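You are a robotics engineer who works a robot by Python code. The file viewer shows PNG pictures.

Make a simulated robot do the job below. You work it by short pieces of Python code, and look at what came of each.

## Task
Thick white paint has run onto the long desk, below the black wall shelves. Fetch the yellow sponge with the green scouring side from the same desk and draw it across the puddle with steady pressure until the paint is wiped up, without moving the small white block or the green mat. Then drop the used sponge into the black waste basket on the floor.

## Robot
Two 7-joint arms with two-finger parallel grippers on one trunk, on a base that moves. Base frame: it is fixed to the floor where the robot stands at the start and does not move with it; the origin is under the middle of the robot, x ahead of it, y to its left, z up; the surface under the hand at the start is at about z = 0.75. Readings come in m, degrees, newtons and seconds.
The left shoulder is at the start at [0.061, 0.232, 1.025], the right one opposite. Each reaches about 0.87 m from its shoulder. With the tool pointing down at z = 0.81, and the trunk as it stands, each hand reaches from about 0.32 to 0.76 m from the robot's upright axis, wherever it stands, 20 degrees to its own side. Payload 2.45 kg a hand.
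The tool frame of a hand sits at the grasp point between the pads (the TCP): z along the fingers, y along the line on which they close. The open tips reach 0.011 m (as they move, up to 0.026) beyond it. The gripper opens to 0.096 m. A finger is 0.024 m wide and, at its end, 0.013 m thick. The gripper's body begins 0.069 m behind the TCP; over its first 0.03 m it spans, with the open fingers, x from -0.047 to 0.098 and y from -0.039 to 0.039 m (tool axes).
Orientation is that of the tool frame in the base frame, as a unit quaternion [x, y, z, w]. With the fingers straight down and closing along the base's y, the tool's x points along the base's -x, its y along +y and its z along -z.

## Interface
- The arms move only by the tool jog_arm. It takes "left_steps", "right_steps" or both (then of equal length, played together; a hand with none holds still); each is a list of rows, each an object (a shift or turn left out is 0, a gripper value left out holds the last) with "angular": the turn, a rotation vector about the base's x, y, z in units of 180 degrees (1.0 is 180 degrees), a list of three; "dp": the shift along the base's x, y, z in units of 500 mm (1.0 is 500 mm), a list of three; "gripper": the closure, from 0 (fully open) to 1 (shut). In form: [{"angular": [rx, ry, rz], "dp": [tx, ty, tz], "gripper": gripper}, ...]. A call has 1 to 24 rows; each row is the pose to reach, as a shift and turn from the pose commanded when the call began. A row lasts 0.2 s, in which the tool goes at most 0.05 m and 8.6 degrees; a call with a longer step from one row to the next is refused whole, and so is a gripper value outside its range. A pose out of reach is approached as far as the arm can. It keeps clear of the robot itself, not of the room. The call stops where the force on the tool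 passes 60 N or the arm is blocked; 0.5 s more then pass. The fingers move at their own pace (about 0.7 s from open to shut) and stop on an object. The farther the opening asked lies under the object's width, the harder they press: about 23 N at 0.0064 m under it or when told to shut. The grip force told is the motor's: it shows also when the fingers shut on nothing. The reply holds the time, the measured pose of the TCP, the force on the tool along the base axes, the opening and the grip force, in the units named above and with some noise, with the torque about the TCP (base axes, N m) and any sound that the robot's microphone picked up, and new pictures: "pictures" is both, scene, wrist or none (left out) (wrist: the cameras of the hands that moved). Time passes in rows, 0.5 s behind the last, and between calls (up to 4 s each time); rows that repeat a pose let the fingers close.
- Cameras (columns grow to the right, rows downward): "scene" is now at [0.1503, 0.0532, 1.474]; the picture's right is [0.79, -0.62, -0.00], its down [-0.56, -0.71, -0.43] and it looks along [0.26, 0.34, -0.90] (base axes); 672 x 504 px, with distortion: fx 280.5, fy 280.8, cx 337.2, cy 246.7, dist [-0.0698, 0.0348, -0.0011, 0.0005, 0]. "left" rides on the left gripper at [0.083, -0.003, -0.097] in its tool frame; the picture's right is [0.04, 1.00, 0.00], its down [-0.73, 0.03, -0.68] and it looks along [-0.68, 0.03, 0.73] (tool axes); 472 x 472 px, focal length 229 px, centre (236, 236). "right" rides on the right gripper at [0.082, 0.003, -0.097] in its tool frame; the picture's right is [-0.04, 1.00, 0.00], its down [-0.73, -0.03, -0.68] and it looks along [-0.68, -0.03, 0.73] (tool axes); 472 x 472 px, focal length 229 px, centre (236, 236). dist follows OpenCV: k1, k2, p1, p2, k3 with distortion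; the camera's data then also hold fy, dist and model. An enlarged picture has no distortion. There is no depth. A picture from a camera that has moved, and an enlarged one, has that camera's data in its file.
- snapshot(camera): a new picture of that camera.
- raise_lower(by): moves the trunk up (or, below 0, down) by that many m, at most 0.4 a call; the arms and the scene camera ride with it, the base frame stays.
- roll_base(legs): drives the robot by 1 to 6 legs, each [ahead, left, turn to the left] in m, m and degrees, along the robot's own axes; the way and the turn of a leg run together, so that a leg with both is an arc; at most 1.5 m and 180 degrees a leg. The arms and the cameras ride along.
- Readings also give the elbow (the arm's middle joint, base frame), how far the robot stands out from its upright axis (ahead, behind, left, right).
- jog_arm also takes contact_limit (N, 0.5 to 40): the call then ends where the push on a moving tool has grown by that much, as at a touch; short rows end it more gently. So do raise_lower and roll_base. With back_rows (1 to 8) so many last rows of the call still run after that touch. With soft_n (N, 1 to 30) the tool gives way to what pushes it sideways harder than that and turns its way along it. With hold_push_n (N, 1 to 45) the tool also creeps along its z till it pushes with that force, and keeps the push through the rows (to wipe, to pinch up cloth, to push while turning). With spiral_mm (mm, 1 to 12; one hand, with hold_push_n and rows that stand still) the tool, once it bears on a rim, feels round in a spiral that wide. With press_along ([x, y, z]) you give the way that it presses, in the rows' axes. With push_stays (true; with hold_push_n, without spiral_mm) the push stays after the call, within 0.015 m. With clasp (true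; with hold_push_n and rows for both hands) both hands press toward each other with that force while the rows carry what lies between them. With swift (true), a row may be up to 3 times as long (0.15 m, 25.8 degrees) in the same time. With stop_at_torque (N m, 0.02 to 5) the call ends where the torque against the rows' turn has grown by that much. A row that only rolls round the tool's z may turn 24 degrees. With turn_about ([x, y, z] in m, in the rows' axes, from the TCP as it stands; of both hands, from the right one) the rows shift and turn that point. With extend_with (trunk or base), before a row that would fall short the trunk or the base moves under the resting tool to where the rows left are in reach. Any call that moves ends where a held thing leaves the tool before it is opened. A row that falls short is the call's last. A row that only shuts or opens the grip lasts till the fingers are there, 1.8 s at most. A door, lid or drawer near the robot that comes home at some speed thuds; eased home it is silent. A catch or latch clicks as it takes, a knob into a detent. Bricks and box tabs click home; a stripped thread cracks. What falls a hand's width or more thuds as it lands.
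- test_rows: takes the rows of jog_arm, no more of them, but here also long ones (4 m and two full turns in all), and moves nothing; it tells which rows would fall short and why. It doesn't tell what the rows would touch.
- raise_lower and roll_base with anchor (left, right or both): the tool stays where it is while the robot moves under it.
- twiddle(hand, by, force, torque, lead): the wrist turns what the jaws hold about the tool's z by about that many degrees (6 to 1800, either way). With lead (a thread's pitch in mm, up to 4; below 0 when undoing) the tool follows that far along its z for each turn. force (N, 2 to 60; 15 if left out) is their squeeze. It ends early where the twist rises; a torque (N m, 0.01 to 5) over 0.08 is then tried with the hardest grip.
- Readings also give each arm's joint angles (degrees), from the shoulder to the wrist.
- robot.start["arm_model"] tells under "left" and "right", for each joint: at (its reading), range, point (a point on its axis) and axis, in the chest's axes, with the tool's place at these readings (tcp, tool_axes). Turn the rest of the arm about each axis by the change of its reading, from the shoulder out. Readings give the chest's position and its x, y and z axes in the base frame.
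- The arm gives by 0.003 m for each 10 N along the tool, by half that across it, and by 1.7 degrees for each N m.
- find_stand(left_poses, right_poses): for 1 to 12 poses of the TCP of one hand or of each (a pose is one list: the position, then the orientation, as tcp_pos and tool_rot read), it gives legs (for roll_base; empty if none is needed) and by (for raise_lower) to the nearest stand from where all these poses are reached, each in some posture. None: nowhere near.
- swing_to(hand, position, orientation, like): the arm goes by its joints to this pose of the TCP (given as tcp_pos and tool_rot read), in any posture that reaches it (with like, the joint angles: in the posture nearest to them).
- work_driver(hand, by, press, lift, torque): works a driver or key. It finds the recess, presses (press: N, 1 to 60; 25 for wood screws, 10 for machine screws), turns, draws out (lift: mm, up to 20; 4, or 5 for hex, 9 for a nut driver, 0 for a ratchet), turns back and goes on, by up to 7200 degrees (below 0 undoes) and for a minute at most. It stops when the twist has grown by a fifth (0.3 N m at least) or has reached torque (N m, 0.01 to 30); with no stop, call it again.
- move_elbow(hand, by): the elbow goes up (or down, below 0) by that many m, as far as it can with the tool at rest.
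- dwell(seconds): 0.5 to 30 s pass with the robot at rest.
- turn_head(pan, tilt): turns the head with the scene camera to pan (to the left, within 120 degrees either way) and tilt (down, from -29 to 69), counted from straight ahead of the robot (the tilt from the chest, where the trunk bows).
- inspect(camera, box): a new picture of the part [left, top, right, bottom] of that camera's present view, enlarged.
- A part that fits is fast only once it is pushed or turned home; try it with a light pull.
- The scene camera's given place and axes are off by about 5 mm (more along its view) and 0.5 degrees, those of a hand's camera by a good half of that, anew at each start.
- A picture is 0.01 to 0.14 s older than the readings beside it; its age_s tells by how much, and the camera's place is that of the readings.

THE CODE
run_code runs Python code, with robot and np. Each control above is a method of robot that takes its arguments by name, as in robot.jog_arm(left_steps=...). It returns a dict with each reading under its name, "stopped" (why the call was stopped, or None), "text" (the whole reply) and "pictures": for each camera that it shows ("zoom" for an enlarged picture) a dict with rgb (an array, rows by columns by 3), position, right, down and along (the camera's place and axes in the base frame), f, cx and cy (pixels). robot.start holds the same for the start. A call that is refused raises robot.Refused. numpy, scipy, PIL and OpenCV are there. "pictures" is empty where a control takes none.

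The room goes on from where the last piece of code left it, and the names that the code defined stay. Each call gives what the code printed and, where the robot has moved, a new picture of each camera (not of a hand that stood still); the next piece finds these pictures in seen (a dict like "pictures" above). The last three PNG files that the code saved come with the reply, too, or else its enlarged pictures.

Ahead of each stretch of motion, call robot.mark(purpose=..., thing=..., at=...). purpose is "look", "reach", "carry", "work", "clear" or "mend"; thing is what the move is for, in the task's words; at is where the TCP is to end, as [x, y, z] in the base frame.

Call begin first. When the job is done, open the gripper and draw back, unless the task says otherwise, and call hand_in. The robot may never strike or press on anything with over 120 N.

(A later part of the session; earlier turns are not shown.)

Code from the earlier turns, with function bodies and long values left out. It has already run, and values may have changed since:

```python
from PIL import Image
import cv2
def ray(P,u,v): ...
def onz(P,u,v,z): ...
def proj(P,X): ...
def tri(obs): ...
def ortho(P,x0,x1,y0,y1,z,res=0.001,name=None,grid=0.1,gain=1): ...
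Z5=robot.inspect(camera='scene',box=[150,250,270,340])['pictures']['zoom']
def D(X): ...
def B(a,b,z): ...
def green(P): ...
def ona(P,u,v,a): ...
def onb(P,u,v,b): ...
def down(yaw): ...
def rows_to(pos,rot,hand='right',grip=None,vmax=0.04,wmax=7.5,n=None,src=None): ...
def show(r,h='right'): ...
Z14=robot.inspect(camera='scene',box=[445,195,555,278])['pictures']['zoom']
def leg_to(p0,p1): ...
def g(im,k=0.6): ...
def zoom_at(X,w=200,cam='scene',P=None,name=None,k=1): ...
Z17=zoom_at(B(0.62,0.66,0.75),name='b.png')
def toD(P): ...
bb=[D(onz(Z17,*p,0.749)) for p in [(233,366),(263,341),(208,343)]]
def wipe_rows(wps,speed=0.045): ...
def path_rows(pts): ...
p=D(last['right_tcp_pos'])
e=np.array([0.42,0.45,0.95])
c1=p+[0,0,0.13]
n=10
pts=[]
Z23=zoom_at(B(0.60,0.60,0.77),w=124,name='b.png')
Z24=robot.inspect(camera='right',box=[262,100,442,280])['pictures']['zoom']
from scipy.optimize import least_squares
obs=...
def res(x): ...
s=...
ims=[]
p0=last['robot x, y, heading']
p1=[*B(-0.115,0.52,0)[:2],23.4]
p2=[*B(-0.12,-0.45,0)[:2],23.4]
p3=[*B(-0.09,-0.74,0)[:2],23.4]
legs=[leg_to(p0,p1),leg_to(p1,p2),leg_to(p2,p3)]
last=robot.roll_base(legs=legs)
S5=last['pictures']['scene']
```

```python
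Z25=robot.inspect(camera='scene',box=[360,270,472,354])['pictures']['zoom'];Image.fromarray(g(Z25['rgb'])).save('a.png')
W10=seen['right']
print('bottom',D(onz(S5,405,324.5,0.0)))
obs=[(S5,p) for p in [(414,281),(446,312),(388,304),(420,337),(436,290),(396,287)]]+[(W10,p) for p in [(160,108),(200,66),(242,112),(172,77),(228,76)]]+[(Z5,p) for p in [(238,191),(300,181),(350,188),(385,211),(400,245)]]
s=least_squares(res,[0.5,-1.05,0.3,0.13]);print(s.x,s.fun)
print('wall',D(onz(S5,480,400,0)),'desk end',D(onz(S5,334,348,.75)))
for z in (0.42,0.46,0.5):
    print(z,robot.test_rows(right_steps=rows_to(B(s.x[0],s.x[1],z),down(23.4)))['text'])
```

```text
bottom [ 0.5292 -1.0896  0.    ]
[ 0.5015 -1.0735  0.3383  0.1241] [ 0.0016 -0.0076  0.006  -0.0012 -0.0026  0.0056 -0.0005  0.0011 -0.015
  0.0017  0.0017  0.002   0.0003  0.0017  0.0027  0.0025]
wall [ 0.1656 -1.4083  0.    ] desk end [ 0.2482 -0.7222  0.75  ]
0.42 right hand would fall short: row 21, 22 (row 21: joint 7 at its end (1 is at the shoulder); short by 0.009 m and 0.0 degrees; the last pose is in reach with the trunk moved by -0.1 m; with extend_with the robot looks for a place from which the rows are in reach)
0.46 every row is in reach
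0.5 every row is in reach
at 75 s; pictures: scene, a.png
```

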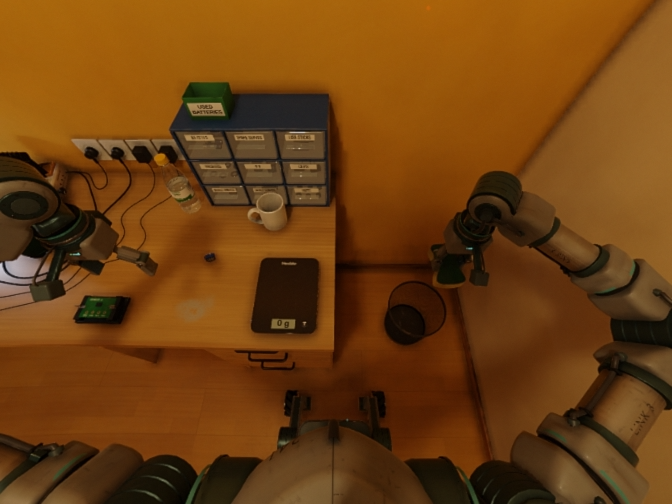

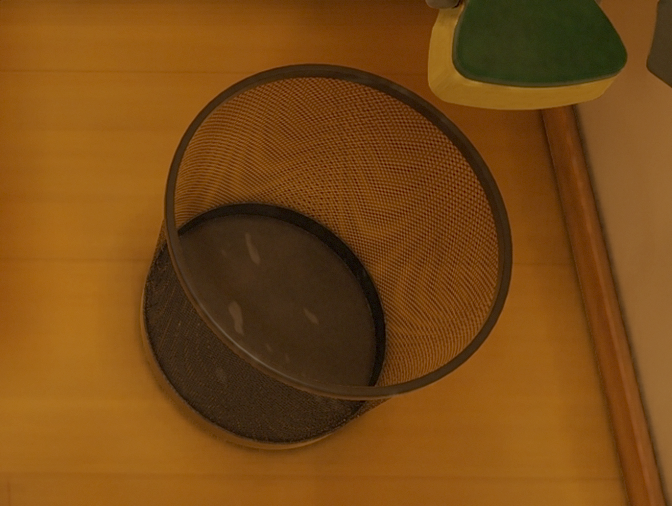

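```python
def drop_rows(e,yaw=-25,n=20):
    p=D(last['right_tcp_pos']);c1=np.array([0.50,-1.01,0.72]);out=[]
    for i in range(1,n+1):
        f=0.5-0.5*np.cos(np.pi*i/n);q=(1-f)**2*p+2*f*(1-f)*c1+f*f*np.array(e)
        out.append({'dp':list(map(float,B(*(q-p))/0.5)),'angular':[0,0,float(yaw*f/180)]})
    return out
for z in (0.43,0.46,0.5):
    e=(0.505,-1.078,z);rows=drop_rows(e);tt=robot.test_rows(right_steps=rows)['text'];print(z,tt)
    if tt.startswith('every row'): break
robot.mark(purpose='carry',thing='used sponge',at=list(map(float,B(*e))))
last=robot.jog_arm(right_steps=rows,pictures='both');show(last);print(D(last['right_tcp_pos']),D(last['right_elbow']),last['left_tcp_pos'])
```

```text
0.43 every row is in reach
t 79.4 stopped None
tcp_pos [0.892, -0.788, 0.4292]
tool_rot [0.014, 1.0, -0.002, 0.0]
ft_force [1.4, -0.2, -0.3]
ft_torque [0.0, 0.02, -0.03]
grip_width 0.0393
gripper_force 8.6
joint angles [65.1, 17.1, -88.9, 14.4, -89.2, 53.8, -157.9]
elbow [0.6392, -0.8494, 0.826]
[0.2089, -0.7056, 23.8] [0.2523, -0.6878, 1.0266] [0.64, 0.306, 0.624, 0.393]
[ 0.5057 -1.0774  0.4292] [ 0.2493 -1.0334  0.826 ] [0.4241, -0.171, 1.0181]
at 79 s; pictures: scene, right
```

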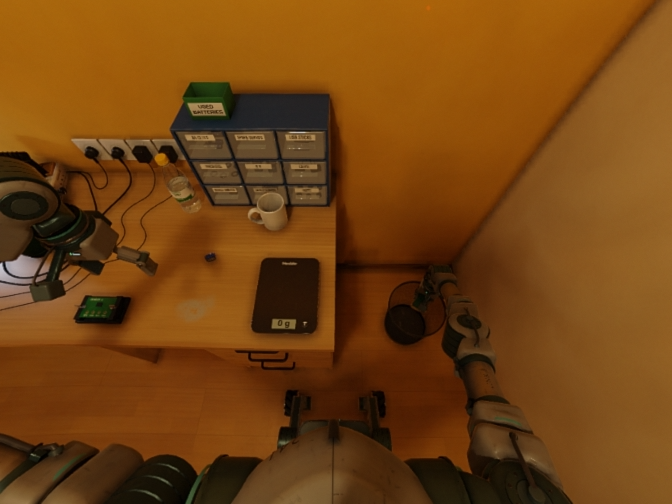

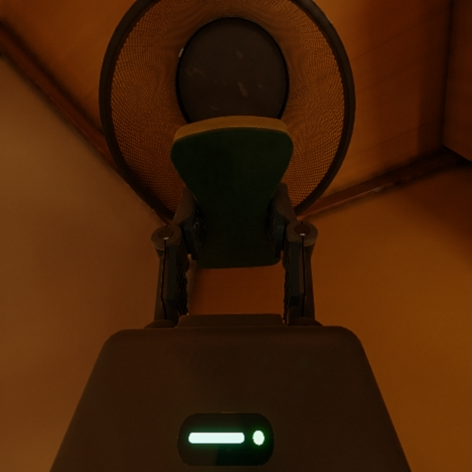

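```python
W11=last['pictures']['right'];c=onz(W11,233,74,0.005);off=c[:2]-np.array(last['right_tcp_pos'])[:2];print(D(c),off)
if np.linalg.norm(off)<0.03:
    robot.mark(purpose='clear',thing='used sponge',at=list(map(float,last['right_tcp_pos'])))
    last=robot.jog_arm(right_steps=[{'gripper':0.0}],pictures='both');show(last);print(last['text'][-200:])
```

```text
[ 0.4907 -1.0781  0.005 ] [-0.0135 -0.0066]
t 81.0 stopped None
tcp_pos [0.8917, -0.7889, 0.4292]
tool_rot [0.012, 1.0, 0.0, -0.002]
ft_force [-0.4, -0.2, 0.4]
ft_torque [0.01, -0.01, 0.02]
grip_width 0.096
gripper_force 0.1
joint angles [65.5, 17.9, -91.1, 15.8, -87.3, 53.7, -157.3]
elbow [0.6395, -0.8555, 0.8253]
[0.2089, -0.7056, 23.8] [0.2542, -0.6881, 1.0257] [0.64, 0.306, 0.624, 0.416]
24, 0.416]
chest position: [0.2542, -0.6881, 1.0257]
chest axes: [[0.8949, 0.3971, -0.2036], [-0.4058, 0.914, -0.0012], [0.1857, 0.0837, 0.979]]
head pan, tilt: [0.1, 57.9]
heard: thud
stops so far: 1
at 81 s; pictures: scene, right
```

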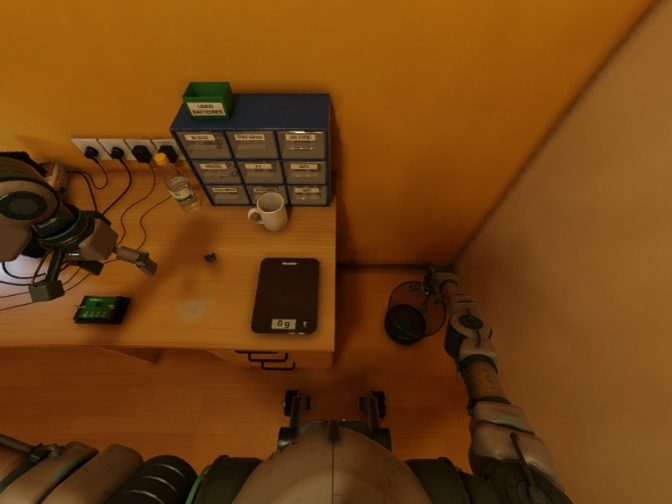

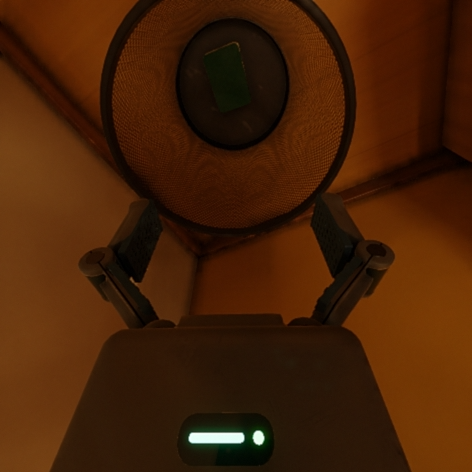

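```python
e=B(0.47,-1.0,0.72)
robot.mark(purpose='clear',thing='black waste basket',at=list(map(float,e)))
last=robot.jog_arm(right_steps=rows_to(e,None),pictures='both');show(last)
Z26=robot.inspect(camera='scene',box=[360,270,472,354])['pictures']['zoom'];Image.fromarray(g(Z26['rgb'])).save('a.png')
Z27=robot.inspect(camera='scene',box=[0,140,340,395])['pictures']['zoom'];Image.fromarray(g(Z27['rgb'],0.8)).save('b.png')
```

```text
t 83.8 stopped None
tcp_pos [0.8269, -0.7308, 0.7204]
tool_rot [0.013, 1.0, -0.001, -0.001]
ft_force [0.4, 0.0, 1.3]
ft_torque [-0.04, 0.03, 0.05]
grip_width 0.096
gripper_force 0.0
joint angles [94.0, 48.8, -94.4, 92.9, -95.6, 80.1, -109.8]
elbow [0.6853, -1.0127, 0.9887]
[0.2089, -0.7056, 23.8] [0.254, -0.6885, 1.0258] [0.608, 0.306, 0.624, 0.541]
at 84 s; pictures: scene, right, a.png, b.png
```

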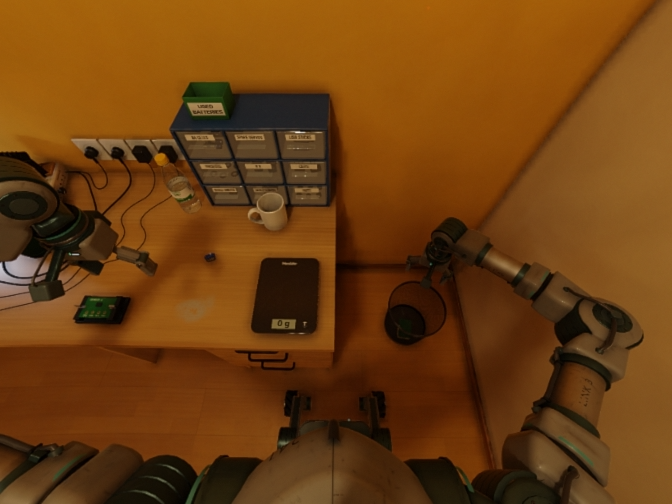

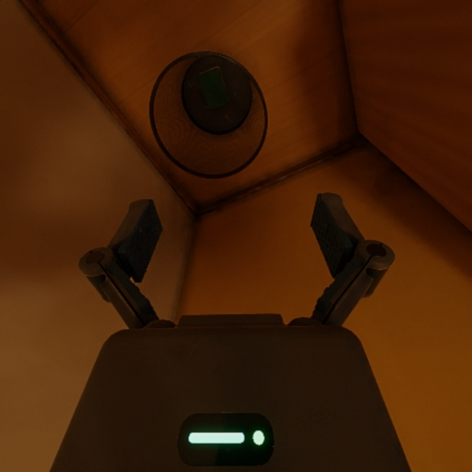

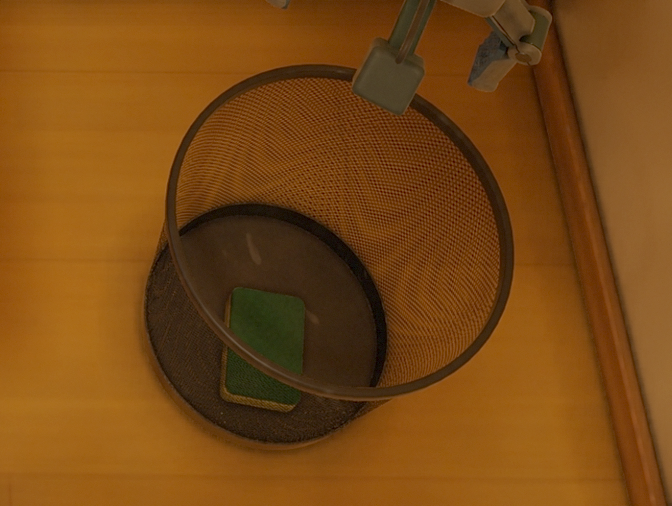

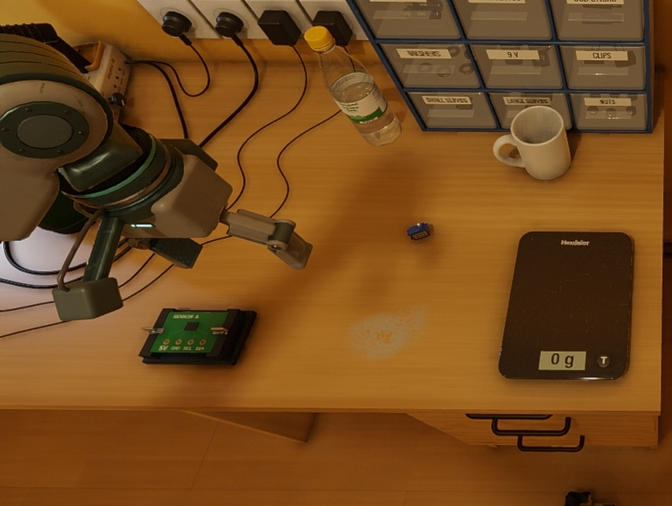

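Request:
hand_in()

```text
Handed in.
```

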